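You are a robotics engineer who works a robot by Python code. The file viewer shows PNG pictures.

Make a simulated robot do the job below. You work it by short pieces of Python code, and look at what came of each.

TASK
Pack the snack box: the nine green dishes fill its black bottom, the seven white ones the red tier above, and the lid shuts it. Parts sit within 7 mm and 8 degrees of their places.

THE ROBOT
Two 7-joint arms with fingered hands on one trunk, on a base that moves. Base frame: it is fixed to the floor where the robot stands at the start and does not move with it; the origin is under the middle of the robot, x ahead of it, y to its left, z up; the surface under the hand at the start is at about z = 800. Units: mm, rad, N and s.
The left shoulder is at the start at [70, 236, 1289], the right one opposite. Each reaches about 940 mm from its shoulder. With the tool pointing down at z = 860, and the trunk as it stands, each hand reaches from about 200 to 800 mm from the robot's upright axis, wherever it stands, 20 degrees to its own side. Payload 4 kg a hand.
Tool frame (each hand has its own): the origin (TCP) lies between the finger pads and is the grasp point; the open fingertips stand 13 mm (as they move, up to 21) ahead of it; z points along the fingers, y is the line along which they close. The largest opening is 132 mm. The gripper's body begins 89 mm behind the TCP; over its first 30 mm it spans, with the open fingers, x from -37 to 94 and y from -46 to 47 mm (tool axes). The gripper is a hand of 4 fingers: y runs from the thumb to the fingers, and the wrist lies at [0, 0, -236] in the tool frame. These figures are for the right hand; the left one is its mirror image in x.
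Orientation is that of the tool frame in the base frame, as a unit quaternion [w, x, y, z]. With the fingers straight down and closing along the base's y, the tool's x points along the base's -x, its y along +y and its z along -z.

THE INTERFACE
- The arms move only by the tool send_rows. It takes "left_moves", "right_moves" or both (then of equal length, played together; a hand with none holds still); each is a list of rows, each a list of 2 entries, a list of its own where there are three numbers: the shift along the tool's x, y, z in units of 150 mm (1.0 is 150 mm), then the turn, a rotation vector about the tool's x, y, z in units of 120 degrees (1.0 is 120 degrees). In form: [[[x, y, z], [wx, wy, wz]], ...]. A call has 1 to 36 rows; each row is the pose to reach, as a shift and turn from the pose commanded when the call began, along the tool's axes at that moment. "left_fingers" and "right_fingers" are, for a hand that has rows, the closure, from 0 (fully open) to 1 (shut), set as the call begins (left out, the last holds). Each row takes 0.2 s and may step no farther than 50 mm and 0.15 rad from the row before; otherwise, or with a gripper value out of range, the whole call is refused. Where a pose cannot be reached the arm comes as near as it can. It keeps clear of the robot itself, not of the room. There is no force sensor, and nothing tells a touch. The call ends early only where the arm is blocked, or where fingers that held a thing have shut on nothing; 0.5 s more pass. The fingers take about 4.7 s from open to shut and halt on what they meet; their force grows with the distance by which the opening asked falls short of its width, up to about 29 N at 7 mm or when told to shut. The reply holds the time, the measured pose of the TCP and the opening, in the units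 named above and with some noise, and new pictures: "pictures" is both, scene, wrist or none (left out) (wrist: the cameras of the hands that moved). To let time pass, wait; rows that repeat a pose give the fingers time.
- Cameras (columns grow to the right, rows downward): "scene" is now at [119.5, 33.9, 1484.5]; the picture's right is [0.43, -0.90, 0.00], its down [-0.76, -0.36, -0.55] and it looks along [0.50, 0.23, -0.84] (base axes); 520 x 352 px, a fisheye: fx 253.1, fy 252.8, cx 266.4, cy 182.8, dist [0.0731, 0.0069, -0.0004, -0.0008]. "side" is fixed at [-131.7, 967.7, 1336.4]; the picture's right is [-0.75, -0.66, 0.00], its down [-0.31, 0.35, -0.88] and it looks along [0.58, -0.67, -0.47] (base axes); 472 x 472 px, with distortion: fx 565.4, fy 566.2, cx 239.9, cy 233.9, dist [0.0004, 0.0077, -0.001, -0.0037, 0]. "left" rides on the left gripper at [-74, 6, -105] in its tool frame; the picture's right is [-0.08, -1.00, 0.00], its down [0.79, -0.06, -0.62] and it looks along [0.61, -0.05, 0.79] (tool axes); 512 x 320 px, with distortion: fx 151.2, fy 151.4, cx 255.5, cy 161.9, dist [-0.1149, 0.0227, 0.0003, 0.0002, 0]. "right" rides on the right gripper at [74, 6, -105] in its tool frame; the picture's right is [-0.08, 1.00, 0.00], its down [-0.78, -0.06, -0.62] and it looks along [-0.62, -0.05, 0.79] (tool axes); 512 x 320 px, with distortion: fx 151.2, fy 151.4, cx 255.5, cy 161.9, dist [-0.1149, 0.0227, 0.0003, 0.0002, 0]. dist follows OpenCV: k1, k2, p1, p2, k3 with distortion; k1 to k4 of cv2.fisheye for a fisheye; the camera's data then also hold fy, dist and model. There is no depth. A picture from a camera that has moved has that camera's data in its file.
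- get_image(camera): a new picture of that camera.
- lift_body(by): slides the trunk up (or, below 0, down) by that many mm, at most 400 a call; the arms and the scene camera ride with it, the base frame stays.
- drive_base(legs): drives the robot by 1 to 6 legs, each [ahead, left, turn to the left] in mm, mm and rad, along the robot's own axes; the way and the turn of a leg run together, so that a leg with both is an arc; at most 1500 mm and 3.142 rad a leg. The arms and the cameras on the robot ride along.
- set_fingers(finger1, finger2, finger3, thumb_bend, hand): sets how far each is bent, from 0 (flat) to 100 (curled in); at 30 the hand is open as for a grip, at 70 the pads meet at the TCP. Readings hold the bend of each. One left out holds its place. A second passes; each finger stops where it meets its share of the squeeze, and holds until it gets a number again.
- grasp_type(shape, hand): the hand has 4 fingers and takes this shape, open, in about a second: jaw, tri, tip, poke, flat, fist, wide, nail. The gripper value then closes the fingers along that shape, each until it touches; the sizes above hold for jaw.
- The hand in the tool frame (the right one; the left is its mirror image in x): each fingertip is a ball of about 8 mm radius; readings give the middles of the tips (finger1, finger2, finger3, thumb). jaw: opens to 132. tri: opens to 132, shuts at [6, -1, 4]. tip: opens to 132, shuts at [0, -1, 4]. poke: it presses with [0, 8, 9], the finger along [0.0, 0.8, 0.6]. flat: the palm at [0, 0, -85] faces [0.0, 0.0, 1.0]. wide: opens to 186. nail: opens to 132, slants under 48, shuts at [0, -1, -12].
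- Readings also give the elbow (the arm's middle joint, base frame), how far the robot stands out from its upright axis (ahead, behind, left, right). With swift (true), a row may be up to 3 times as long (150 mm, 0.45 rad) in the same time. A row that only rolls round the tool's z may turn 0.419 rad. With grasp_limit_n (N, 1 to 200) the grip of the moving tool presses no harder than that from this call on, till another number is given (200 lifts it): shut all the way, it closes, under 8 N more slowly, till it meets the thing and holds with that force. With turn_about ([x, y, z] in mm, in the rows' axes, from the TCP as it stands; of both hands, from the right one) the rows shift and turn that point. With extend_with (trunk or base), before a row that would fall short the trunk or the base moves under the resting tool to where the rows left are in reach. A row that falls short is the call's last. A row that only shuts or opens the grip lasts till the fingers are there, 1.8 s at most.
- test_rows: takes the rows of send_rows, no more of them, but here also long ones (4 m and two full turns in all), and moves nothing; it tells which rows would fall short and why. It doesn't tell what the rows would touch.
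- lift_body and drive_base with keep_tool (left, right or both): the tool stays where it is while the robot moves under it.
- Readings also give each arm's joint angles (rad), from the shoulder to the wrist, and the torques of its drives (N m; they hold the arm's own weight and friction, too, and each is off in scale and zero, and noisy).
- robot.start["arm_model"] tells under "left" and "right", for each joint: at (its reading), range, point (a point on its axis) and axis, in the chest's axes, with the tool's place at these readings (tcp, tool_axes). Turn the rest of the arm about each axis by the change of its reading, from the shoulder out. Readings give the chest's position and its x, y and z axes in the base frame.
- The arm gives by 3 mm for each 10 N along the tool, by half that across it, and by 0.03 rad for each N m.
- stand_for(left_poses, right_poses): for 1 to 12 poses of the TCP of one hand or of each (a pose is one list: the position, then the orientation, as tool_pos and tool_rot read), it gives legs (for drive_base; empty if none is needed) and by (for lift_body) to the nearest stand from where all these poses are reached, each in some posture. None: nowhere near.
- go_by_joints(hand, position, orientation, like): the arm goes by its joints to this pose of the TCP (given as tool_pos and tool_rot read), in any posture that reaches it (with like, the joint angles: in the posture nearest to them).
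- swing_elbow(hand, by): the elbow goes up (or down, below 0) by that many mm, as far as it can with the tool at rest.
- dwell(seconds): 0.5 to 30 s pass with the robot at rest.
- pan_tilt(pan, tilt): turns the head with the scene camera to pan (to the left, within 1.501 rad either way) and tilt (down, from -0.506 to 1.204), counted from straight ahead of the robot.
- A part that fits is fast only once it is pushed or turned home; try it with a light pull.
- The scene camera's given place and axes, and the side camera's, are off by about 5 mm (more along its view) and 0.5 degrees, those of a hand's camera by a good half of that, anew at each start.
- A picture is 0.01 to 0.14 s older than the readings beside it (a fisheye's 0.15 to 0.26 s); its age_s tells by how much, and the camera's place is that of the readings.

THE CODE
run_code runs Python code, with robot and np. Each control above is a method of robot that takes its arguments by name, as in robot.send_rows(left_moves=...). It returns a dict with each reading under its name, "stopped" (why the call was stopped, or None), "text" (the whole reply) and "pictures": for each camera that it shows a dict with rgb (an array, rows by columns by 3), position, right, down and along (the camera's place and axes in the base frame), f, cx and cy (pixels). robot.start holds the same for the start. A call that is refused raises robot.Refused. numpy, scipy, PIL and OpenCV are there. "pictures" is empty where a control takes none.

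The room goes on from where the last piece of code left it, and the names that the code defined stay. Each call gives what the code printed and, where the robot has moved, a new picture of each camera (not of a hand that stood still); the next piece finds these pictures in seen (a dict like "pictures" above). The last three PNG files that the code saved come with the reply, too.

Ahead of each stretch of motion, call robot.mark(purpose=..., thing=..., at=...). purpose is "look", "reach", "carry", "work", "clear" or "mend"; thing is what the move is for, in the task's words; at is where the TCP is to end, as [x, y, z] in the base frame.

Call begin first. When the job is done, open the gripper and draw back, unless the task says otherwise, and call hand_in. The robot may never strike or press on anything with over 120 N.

Request:
begin()

```text
The code runs in /workdir/runs/start0.
clock: 0.0
left_tool_pos: [320.0, 459.2, 1125.1]
left_tool_rot: [-0.001, 0.0, 1.0, 0.0]
left_grip_width: 131.9
left_shape: jaw
left_bend: [30.0, 30.0, 30.0, 30.0]
left_fingertips: [[-22.7, 74.0, 4.5], [-0.3, 73.5, 5.6], [23.4, 73.7, 5.8], [0.4, -76.1, 3.1]]
left_joint angles: [0.298, 2.285, -0.274, 2.286, -1.152, 0.559, -2.515]
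left_joint torques: [5.01, 12.94, 6.66, -4.19, -0.07, -0.07, 0.07]
left_elbow: [33.5, 501.2, 1508.4]
right_tool_pos: [478.7, 81.4, 1037.9]
right_tool_rot: [-0.002, 0.0, 1.0, -0.001]
right_grip_width: 131.8
right_shape: jaw
right_bend: [30.0, 30.0, 30.0, 30.0]
right_fingertips: [[22.8, 73.8, 5.0], [-0.6, 74.1, 4.4], [-23.4, 73.8, 4.8], [0.2, -76.1, 4.9]]
right_joint angles: [2.005, -0.049, -1.909, 1.576, -1.206, 0.431, 1.63]
right_joint torques: [19.78, 3.68, 7.1, -2.48, 0.01, -0.05, 0.15]
right_elbow: [387.0, -189.3, 1425.6]
trunk travel left (down, up): [-769.0, 171.0]
robot x, y, heading: [0.6, 0.9, 0.005]
stands out: [522.0, 288.0, 589.0, 295.0]
chest position: [3.6, 2.9, 1288.9]
chest axes: [[1.0, 0.0, -0.0026], [0.0, 1.0, -0.002], [0.0026, 0.002, 1.0]]
head pan, tilt: [0.44, 0.986]
at 0 s; pictures: scene, right, left, side
```

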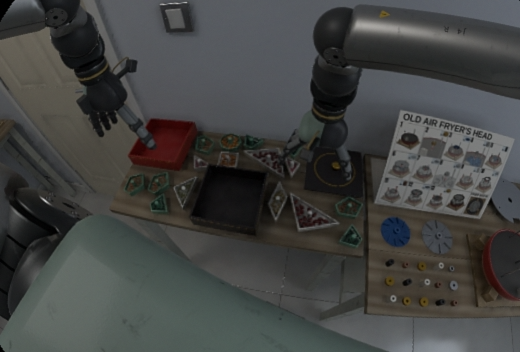

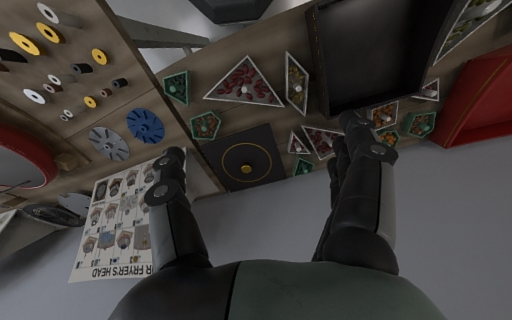

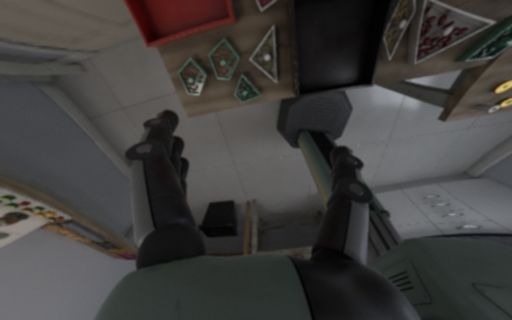

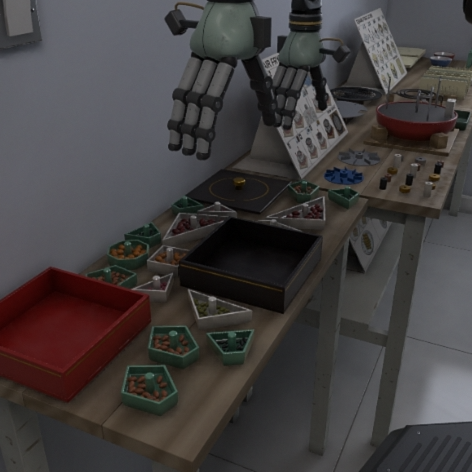

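```python
import cv2, os
from PIL import Image
print(os.getcwd(), os.listdir('.'))
S=robot.start
print(S.keys())
for k,v in S['pictures'].items():
    print(k,{a:b for a,b in v.items() if a!='rgb'}, v['rgb'].shape)
print(S['arm_model'])
def up(rgb,box,s,name,gain=1.0):
    x0,y0,x1,y1=box
    im=rgb[y0:y1,x0:x1].astype(np.float32)
    im=255*np.clip(im/255*gain,0,1)**0.8
    im=cv2.resize(im,None,fx=s,fy=s,interpolation=cv2.INTER_CUBIC)
    Image.fromarray(np.clip(im,0,255).astype(np.uint8)).save(name)
up(S['pictures']['scene']['rgb'],(100,100,380,270),5,'a.png',1.6)
up(S['pictures']['side']['rgb'],(0,150,380,440),4,'b.png',1.5)
up(S['pictures']['right']['rgb'],(150,0,512,200),4,'c.png',1.5)
```

```text
/workdir/runs/start0 ['now.json', '.link', '.new', '.mark', '.shown', 'printed.txt', 'pics']
dict_keys(['stopped', 'text', 'clock', 'left_tool_pos', 'left_tool_rot', 'left_grip_width', 'left_shape', 'left_bend', 'left_fingertips', 'left_joint angles', 'left_joint torques', 'left_elbow', 'right_tool_pos', 'right_tool_rot', 'right_grip_width', 'right_shape', 'right_bend', 'right_fingertips', 'right_joint angles', 'right_joint torques', 'right_elbow', 'trunk travel left (down, up)', 'robot x, y, heading', 'stands out', 'chest position', 'chest axes', 'head pan, tilt', 'pictures', 'arm_model'])
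scene {'position': array([ 119.5,   33.9, 1484.5]), 'right': array([ 4.265e-01, -9.045e-01,  7.000e-04]), 'down': array([-0.7555, -0.3567, -0.5495]), 'along': array([ 0.4973,  0.2339, -0.8355]), 'f': 253.1, 'cx': 266.4, 'cy': 182.8, 'fy': 252.8, 'dist': array([ 0.0731,  0.0069, -0.0004, -0.0008]), 'model': 'fisheye', 'age_s': 0.212} (352, 520, 3)
right {'position': array([ 404.8,   85.9, 1144.3]), 'right': array([7.80e-02, 9.97e-01, 1.00e-04]), 'down': array([ 0.7847, -0.0614,  0.6168]), 'along': array([ 0.6149, -0.048 , -0.7871]), 'f': 151.2, 'cx': 255.5, 'cy': 161.9, 'fy': 151.4, 'dist': array([-0.1149,  0.0227,  0.0003,  0.0002,  0.    ]), 'model': 'radial', 'age_s': 0.047} (320, 512, 3)
left {'position': array([ 394.6,  463.7, 1230.7]), 'right': array([ 0.0781, -0.997 ,  0.0013]), 'down': array([-0.7844, -0.0607,  0.6172]), 'along': array([-0.6153, -0.0492, -0.7867]), 'f': 151.2, 'cx': 255.5, 'cy': 161.9, 'fy': 151.4, 'dist': array([-0.1149,  0.0227,  0.0003,  0.0002,  0.    ]), 'model': 'radial', 'age_s': 0.043} (320, 512, 3)
side {'position': array([-131.7,  967.7, 1336.4]), 'right': array([-0.7531, -0.658 ,  0.    ]), 'down': array([-0.3068,  0.3511, -0.8847]), 'along': array([ 0.5821, -0.6662, -0.4662]), 'f': 565.4, 'cx': 239.9, 'cy': 233.9, 'fy': 566.2, 'dist': array([ 0.0004,  0.0077, -0.001 , -0.0037,  0.    ]), 'model': 'radial', 'age_s': 0.108} (472, 472, 3)
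{'left': {'at': [0.29932, 2.28499, -0.27332, 2.28586, -1.15279, 0.55833, -2.5145], 'range': [[-1.15192, 2.96706], [-0.40143, 2.56563], [-2.56563, 2.56563], [0.03491, 2.51327], [-1.46608, 1.46608], [-2.00713, 2.00713], [-3.00197, 3.00197]], 'point': [[66.6, 159.7, 0.8], [66.6, 232.9, 0.9], [46.3, 311.5, 66.3], [29.7, 500.5, 221.6], [288.3, 420.8, 142.6], [313.0, 454.7, 76.2], [313.3, 454.8, 21.2]], 'axis': [[0.0, -1.0, -0.002], [0.9548, -0.0006, 0.2974], [0.1948, -0.7543, -0.6269], [-0.0414, 0.6323, -0.7736], [-0.4954, -0.6854, -0.5337], [-0.8098, 0.5867, -0.0018], [-0.0042, -0.0027, 1.0]], 'slides': [False, False, False, False, False, False, False], 'tcp': [314.0, 455.3, -160.1], 'tool_axes': [[-1.0, -0.0001, -0.0042], [-0.0001, 1.0, 0.0027], [0.0042, 0.0027, -1.0]]}, 'right': {'at': [2.00538, -0.04957, -1.90991, 1.57516, -1.20637, 0.43092, 1.63014], 'range': [[-1.15192, 2.96706], [-0.40143, 2.56563], [-2.56563, 2.56563], [0.03491, 2.51327], [-1.46608, 1.46608], [-2.00713, 2.00713], [-3.00197, 3.00197]], 'point': [[66.6, -164.8, 0.1], [66.6, -238.1, 0.0], [160.9, -233.0, 44.1], [384.0, -191.6, 136.9], [438.9, 74.1, 60.2], [471.9, 76.2, -11.0], [472.2, 76.3, -66.0]], 'axis': [[0.0, -1.0, -0.002], [0.4234, 0.0018, -0.906], [0.9048, 0.0487, 0.423], [-0.4142, 0.3305, 0.8481], [0.9053, 0.0528, 0.4215], [-0.0593, 0.9982, 0.0022], [0.0041, 0.0025, -1.0]], 'slides': [False, False, False, False, False, False, False], 'tcp': [472.9, 76.8, -247.4], 'tool_axes': [[-1.0, 0.0001, -0.0041], [0.0001, 1.0, 0.0025], [0.0041, 0.0025, -1.0]]}}
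at 0 s; pictures: a.png, b.png, c.png
```

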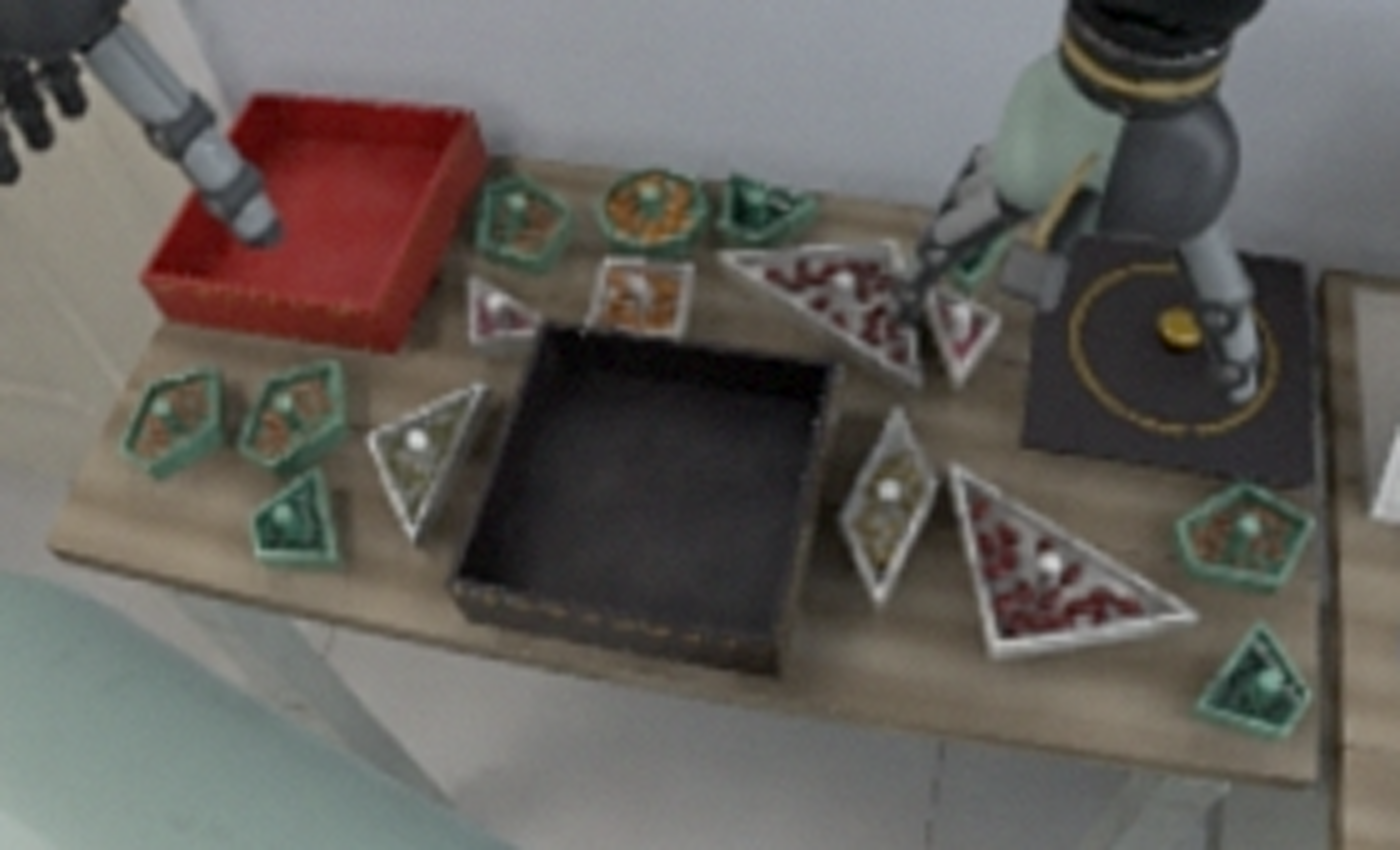

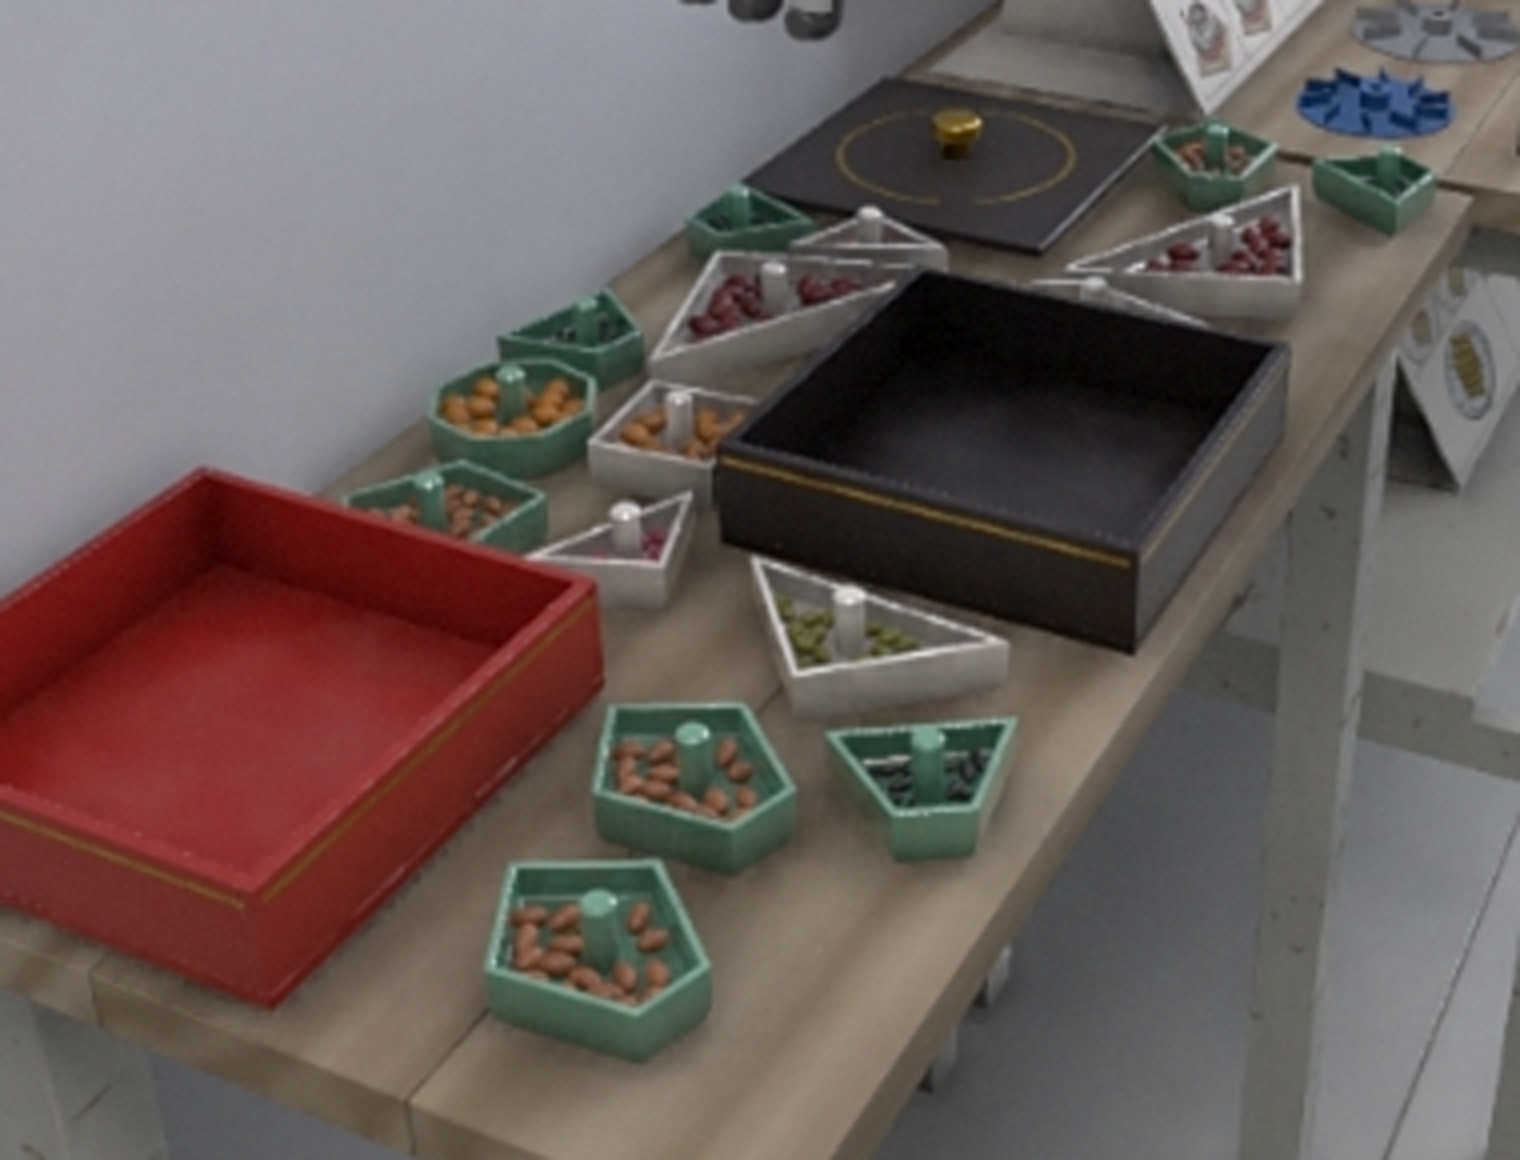

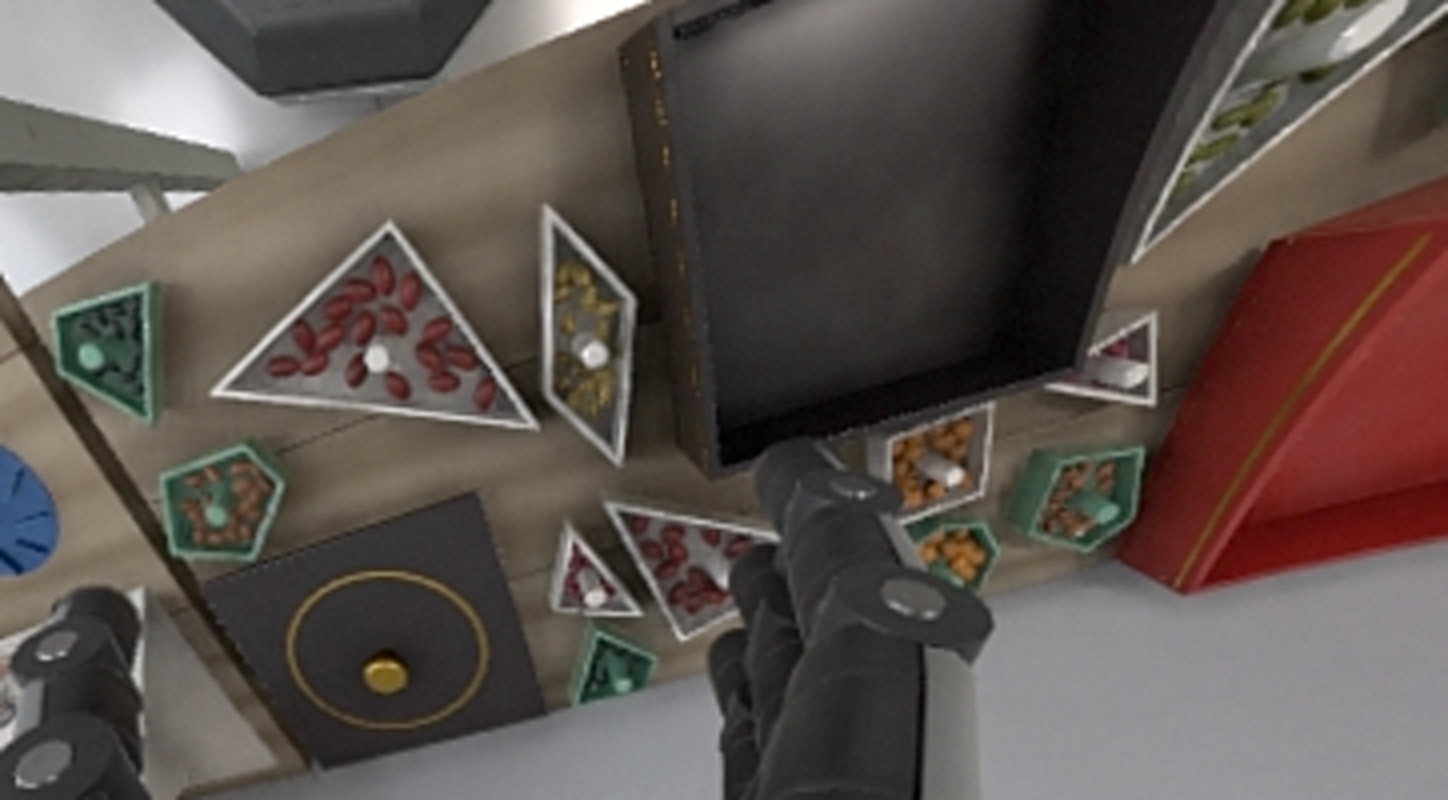

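```python
import time
from scipy.spatial.transform import Rotation as Rot
t=time.time()
r=robot.get_image(camera='scene'); print(r.keys(), time.time()-t, r.get('clock'))
def grab(cam,n=6):
    ims=[];ps=[]
    for i in range(n):
        p=robot.get_image(camera=cam)['pictures'][cam]; ims.append(p['rgb'].astype(np.float32)); ps.append(p)
    q=dict(ps[-1]); q['rgb']=np.mean(ims,0)
    for k in ['position','right','down','along']:
        q[k]=np.mean([p[k] for p in ps],0)
    q['spread']=np.std([p['position'] for p in ps],0)
    return q
C0={c:grab(c,8) for c in ['scene','side','left','right']}
print(time.time()-t)
for c in C0: print(c,C0[c]['position'],C0[c]['spread'],C0[c]['along'])
def camR(c):
    M=np.array([c['right'],c['down'],c['along']]); U,_,V=np.linalg.svd(M); return U@V
def proj(c,P):
    P=np.asarray(P,float); sh=P.shape[:-1]; P=P.reshape(-1,3)
    X=(P-c['position'])@camR(c).T
    d=c['dist']
    if c['model']=='fisheye':
        r=np.hypot(X[:,0],X[:,1])+1e-12; th=np.arctan2(r,X[:,2])
        td=th*(1+d[0]*th**2+d[1]*th**4+d[2]*th**6+d[3]*th**8)
        x=X[:,0]/r*td;y=X[:,1]/r*td
    else:
        z=np.maximum(X[:,2],1e-3)
        a=X[:,0]/z;b=X[:,1]/z;r2=a*a+b*b
        k=1+d[0]*r2+d[1]*r2**2+d[4]*r2**3
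        x=a*k+2*d[2]*a*b+d[3]*(r2+2*a*a); y=b*k+d[2]*(r2+2*b*b)+2*d[3]*a*b
    return np.stack([c['f']*x+c['cx'],c['fy']*y+c['cy']],-1).reshape(sh+(2,))
def ray(c,uv):
    uv=np.asarray(uv,float).reshape(-1,2)
    x=(uv[:,0]-c['cx'])/c['f'];y=(uv[:,1]-c['cy'])/c['fy'];d=c['dist']
    if c['model']=='fisheye':
        td=np.hypot(x,y)+1e-12;th=td.copy()
        for i in range(30): th=td/(1+d[0]*th**2+d[1]*th**4+d[2]*th**6+d[3]*th**8)
        v=np.stack([x/td*np.sin(th),y/td*np.sin(th),np.cos(th)],-1)
    else:
        a=x.copy();b=y.copy()
        for i in range(200):
            r2=a*a+b*b;k=1+d[0]*r2+d[1]*r2**2+d[4]*r2**3
            a=0.5*a+0.5*(x-(2*d[2]*a*b+d[3]*(r2+2*a*a)))/k;b=0.5*b+0.5*(y-(d[2]*(r2+2*b*b)+2*d[3]*a*b))/k
        v=np.stack([a,b,np.ones_like(a)],-1);v/=np.linalg.norm(v,axis=1)[:,None]
    return v@camR(c)
def onz(c,uv,z):
    v=ray(c,uv);return c['position']+v*((z-c['position'][2])/v[:,2])[:,None]
def tri(obs):
    A=np.zeros((3,3));b=np.zeros(3)
    for c,uv in obs:
        v=ray(c,uv)[0];M=np.eye(3)-np.outer(v,v);A+=M;b+=M@c['position']
    P=np.linalg.solve(A,b)
    return P,[np.round(proj(c,P)-uv,1) for c,uv in obs]
def ortho(c,z,xr,yr,s):
    xs=np.arange(xr[1],xr[0],-1/s);ys=np.arange(yr[1],yr[0],-1/s)
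    X,Y=np.meshgrid(xs,ys,indexing='ij')
    uv=proj(c,np.stack([X,Y,np.full_like(X,z)],-1)).astype(np.float32)
    return cv2.remap(c['rgb'].astype(np.float32),uv[...,0],uv[...,1],cv2.INTER_CUBIC)
def tone(im,g=1.5): return np.clip(255*np.clip(im/255*g,0,1)**0.8,0,255).astype(np.uint8)
def px(p,box,s): return (np.array(p,float)+0.5)/s-0.5+np.array(box[:2])
A=lambda *p:(C0['scene'],px(p,(100,100),5)); B=lambda *p:(C0['side'],px(p,(0,150),4)); Cc=lambda *p:(C0['right'],px(p,(150,0),4))
for n,o in {'knob':[A(1180,328),B(957,122),Cc(384,676)],'bigT post':[A(1050,563),B(1222,220),Cc(376,358)],'par post':[A(890,489),B(1094,284),Cc(594,353)],
 'sq post':[A(637,284),B(679,396),Cc(953,476)],'medT post':[A(416,438),B(849,595)],'pent post':[A(162,409),B(599,902)],'bigT corner':[A(1196,617),B(1297,187),Cc(214,394)],
 'box nr':[A(778,643),B(1289,345),Cc(660,12)],'box fr':[A(840,365),B(922,266),Cc(714,476)],'box nl':[A(450,585),B(1140,551)],'box fl':[A(542,322),B(718,443),Cc(1086,373)],
 'red nl':[A(141,277),B(252,893)],'red nr':[A(385,308),B(598,580)],'red fr':[A(474,108),B(203,467),Cc(1187,595)]}.items():
    P,e=tri(o);print(n,P.round(1),e)
Image.fromarray(tone(ortho(C0['scene'],825,(100,800),(-250,750),1.5))).save('a.png')
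up(C0['side']['rgb'],(300,150,472,322),6,'b.png',1.8)
up(C0['left']['rgb'],(100,0,512,140),4,'c.png',1.5)
```

```text
dict_keys(['stopped', 'text', 'taken', 'pictures']) 1.1734304428100586 None
11.908587217330933
scene [ 119.5   33.9 1484.5] [0. 0. 0.] [ 0.4973  0.2339 -0.8355]
side [-131.7  967.7 1336.4] [2.84217094e-14 1.13686838e-13 2.27373675e-13] [ 0.5821 -0.6662 -0.4662]
left [ 394.6  463.7 1230.7] [5.68434189e-14 5.68434189e-14 0.00000000e+00] [-0.6153 -0.0492 -0.7867]
right [ 404.8   85.9 1144.3] [5.68434189e-14 1.42108547e-14 0.00000000e+00] [ 0.6149 -0.048  -0.7871]
knob [677.3  39.2 826.2] [array([ 0.4, -0.8]), array([1.7, 1.4]), array([0.8, 0.7])]
bigT post [470.7  60.3 834.5] [array([ 0.2, -0.9]), array([2.9, 1.1]), array([1.4, 1.7])]
par post [475.6 164.9 834.4] [array([-0.1, -0.6]), array([2.5, 1.2]), array([0.7, 1.8])]
sq post [546.1 380.5 836. ] [array([-0.2, -0.5]), array([1.6, 1.2]), array([-0.,  1.])]
medT post [380.9 444.9 836.7] [array([ 0. , -0.6]), array([1. , 0.7])]
pent post [321.7 622.8 836.2] [array([ 0. , -0.6]), array([1.2, 0.9])]
bigT corner [482.3 -29.8 819.6] [array([-0.1, -1.3]), array([2.7, 1.1]), array([0.7, 1.1])]
box nr [351.8 177.7 850.5] [array([-0.4, -0.5]), array([3. , 0.3]), array([0.4, 3.7])]
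box fr [535.7 227.7 848.3] [array([-0.6, -0.8]), array([1.8, 1.1]), array([-0.5,  1.1])]
box nl [303.  360.9 849. ] [array([ 0.1, -0.8]), array([1.2, 0.7])]
box fl [484.6 414.1 850.8] [array([-0.3, -0.9]), array([1.6, 1. ]), array([-0.7,  0.5])]
red nl [393.  702.7 853.3] [array([ 0., -0.]), array([0.1, 0.1])]
red nr [447.5 515.2 851.1] [array([ 0. , -0.1]), array([0.1, 0.1])]
red fr [627.  570.1 854.7] [array([-0.5,  0. ]), array([0.7, 0.3]), array([-0.7,  0.7])]
at 0 s; pictures: a.png, b.png, c.png
```

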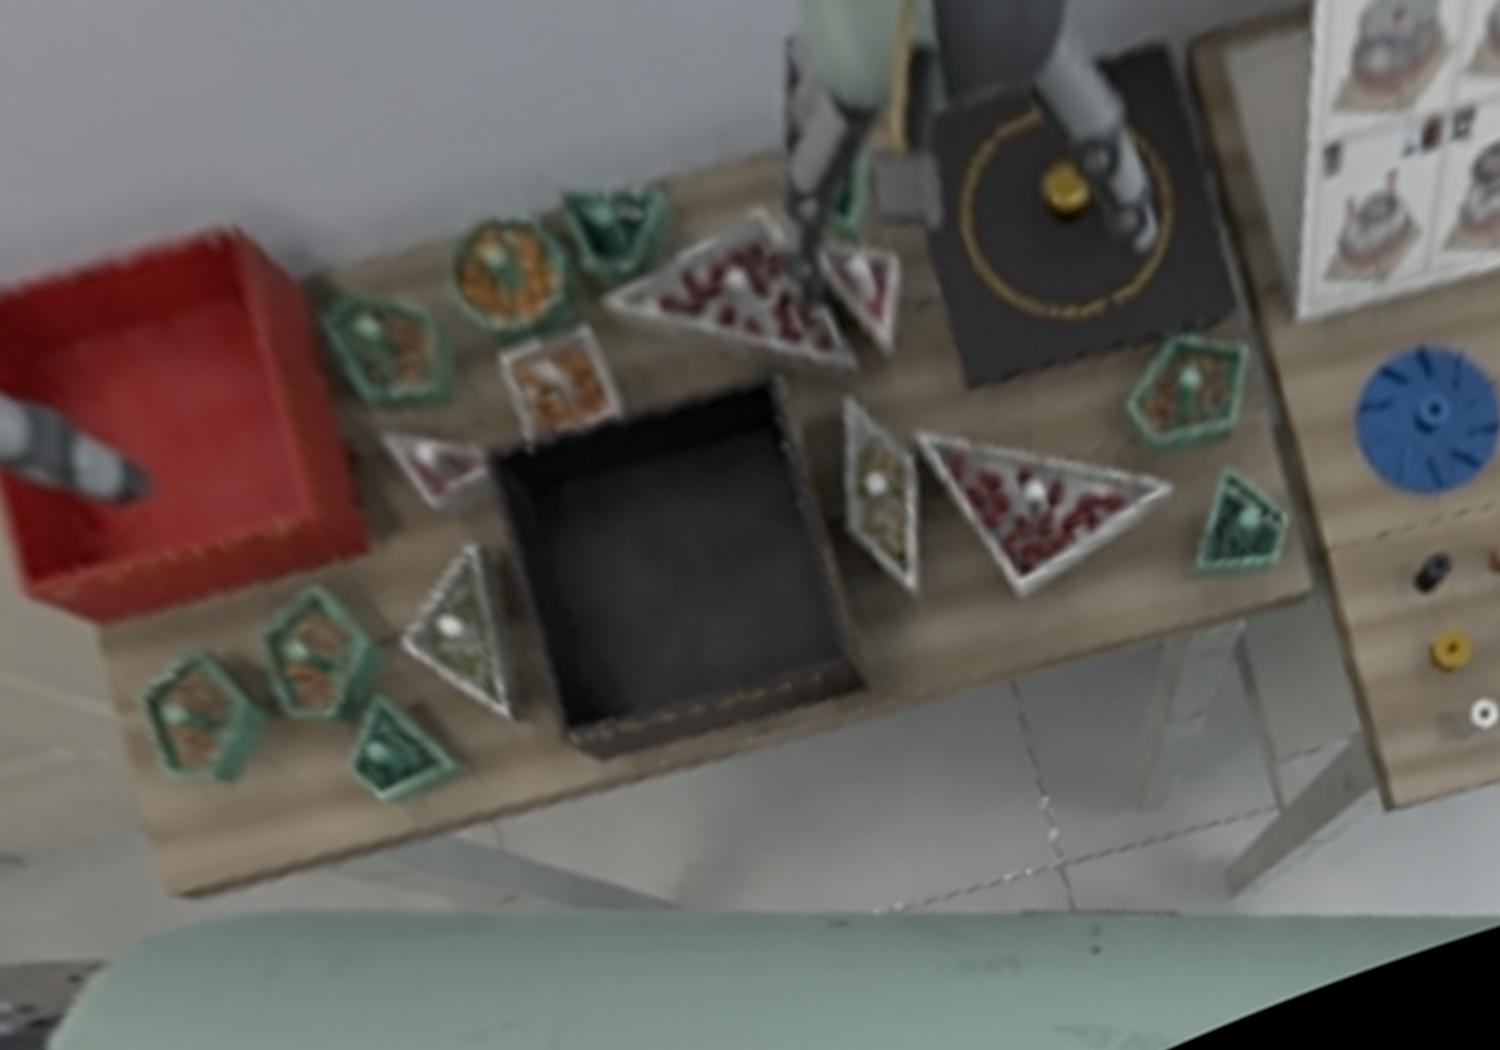

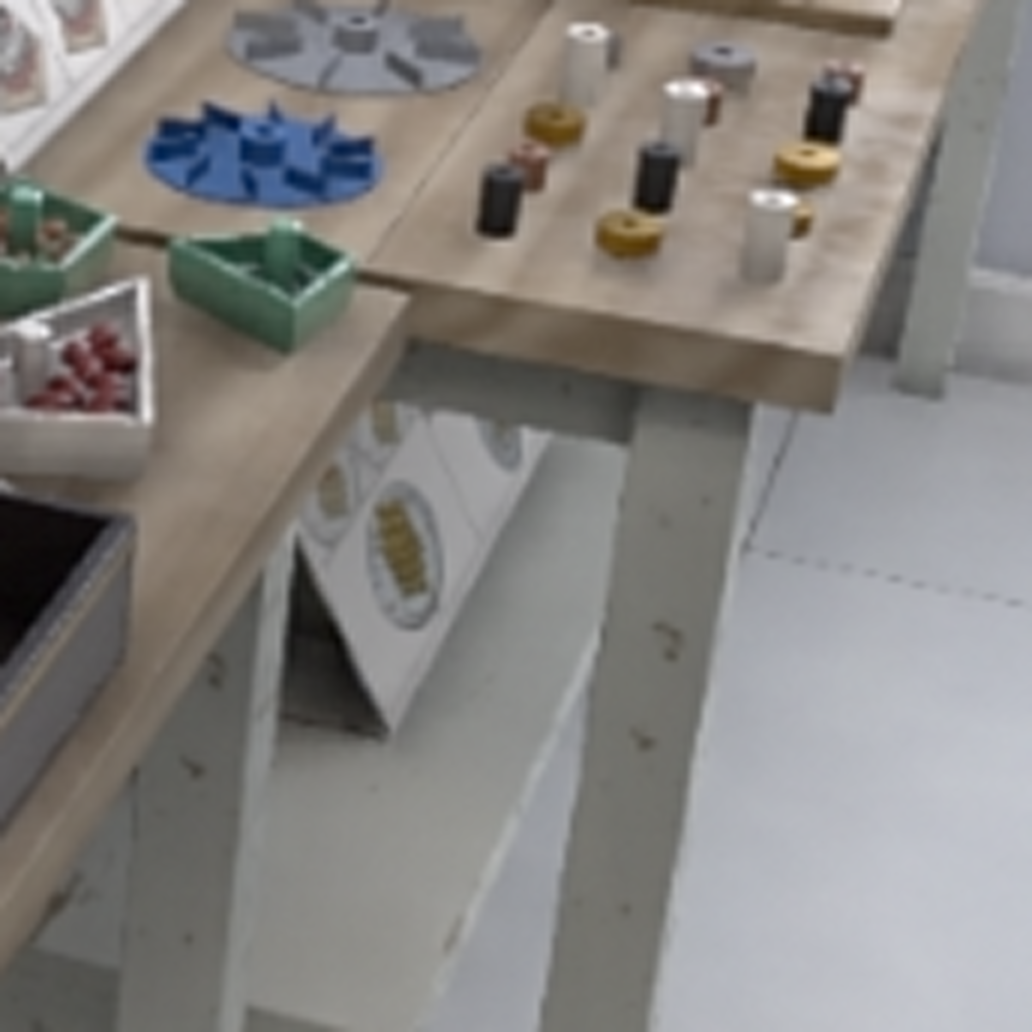

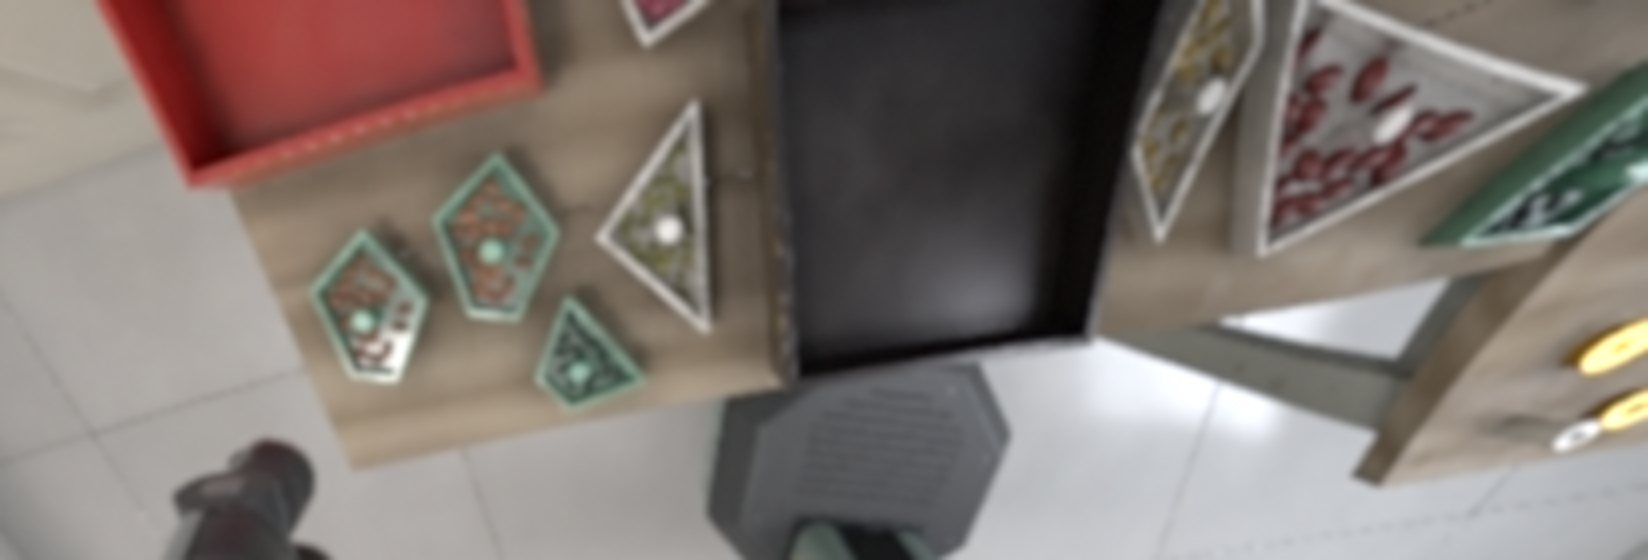

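```python
up(C0['side']['rgb'],(100,270,270,425),8,'a.png',1.6)
up(C0['side']['rgb'],(80,160,260,310),8,'b.png',1.6)
up(C0['side']['rgb'],(180,155,370,320),8,'c.png',1.9)
```

```text
at 0 s; pictures: a.png, b.png, c.png
```

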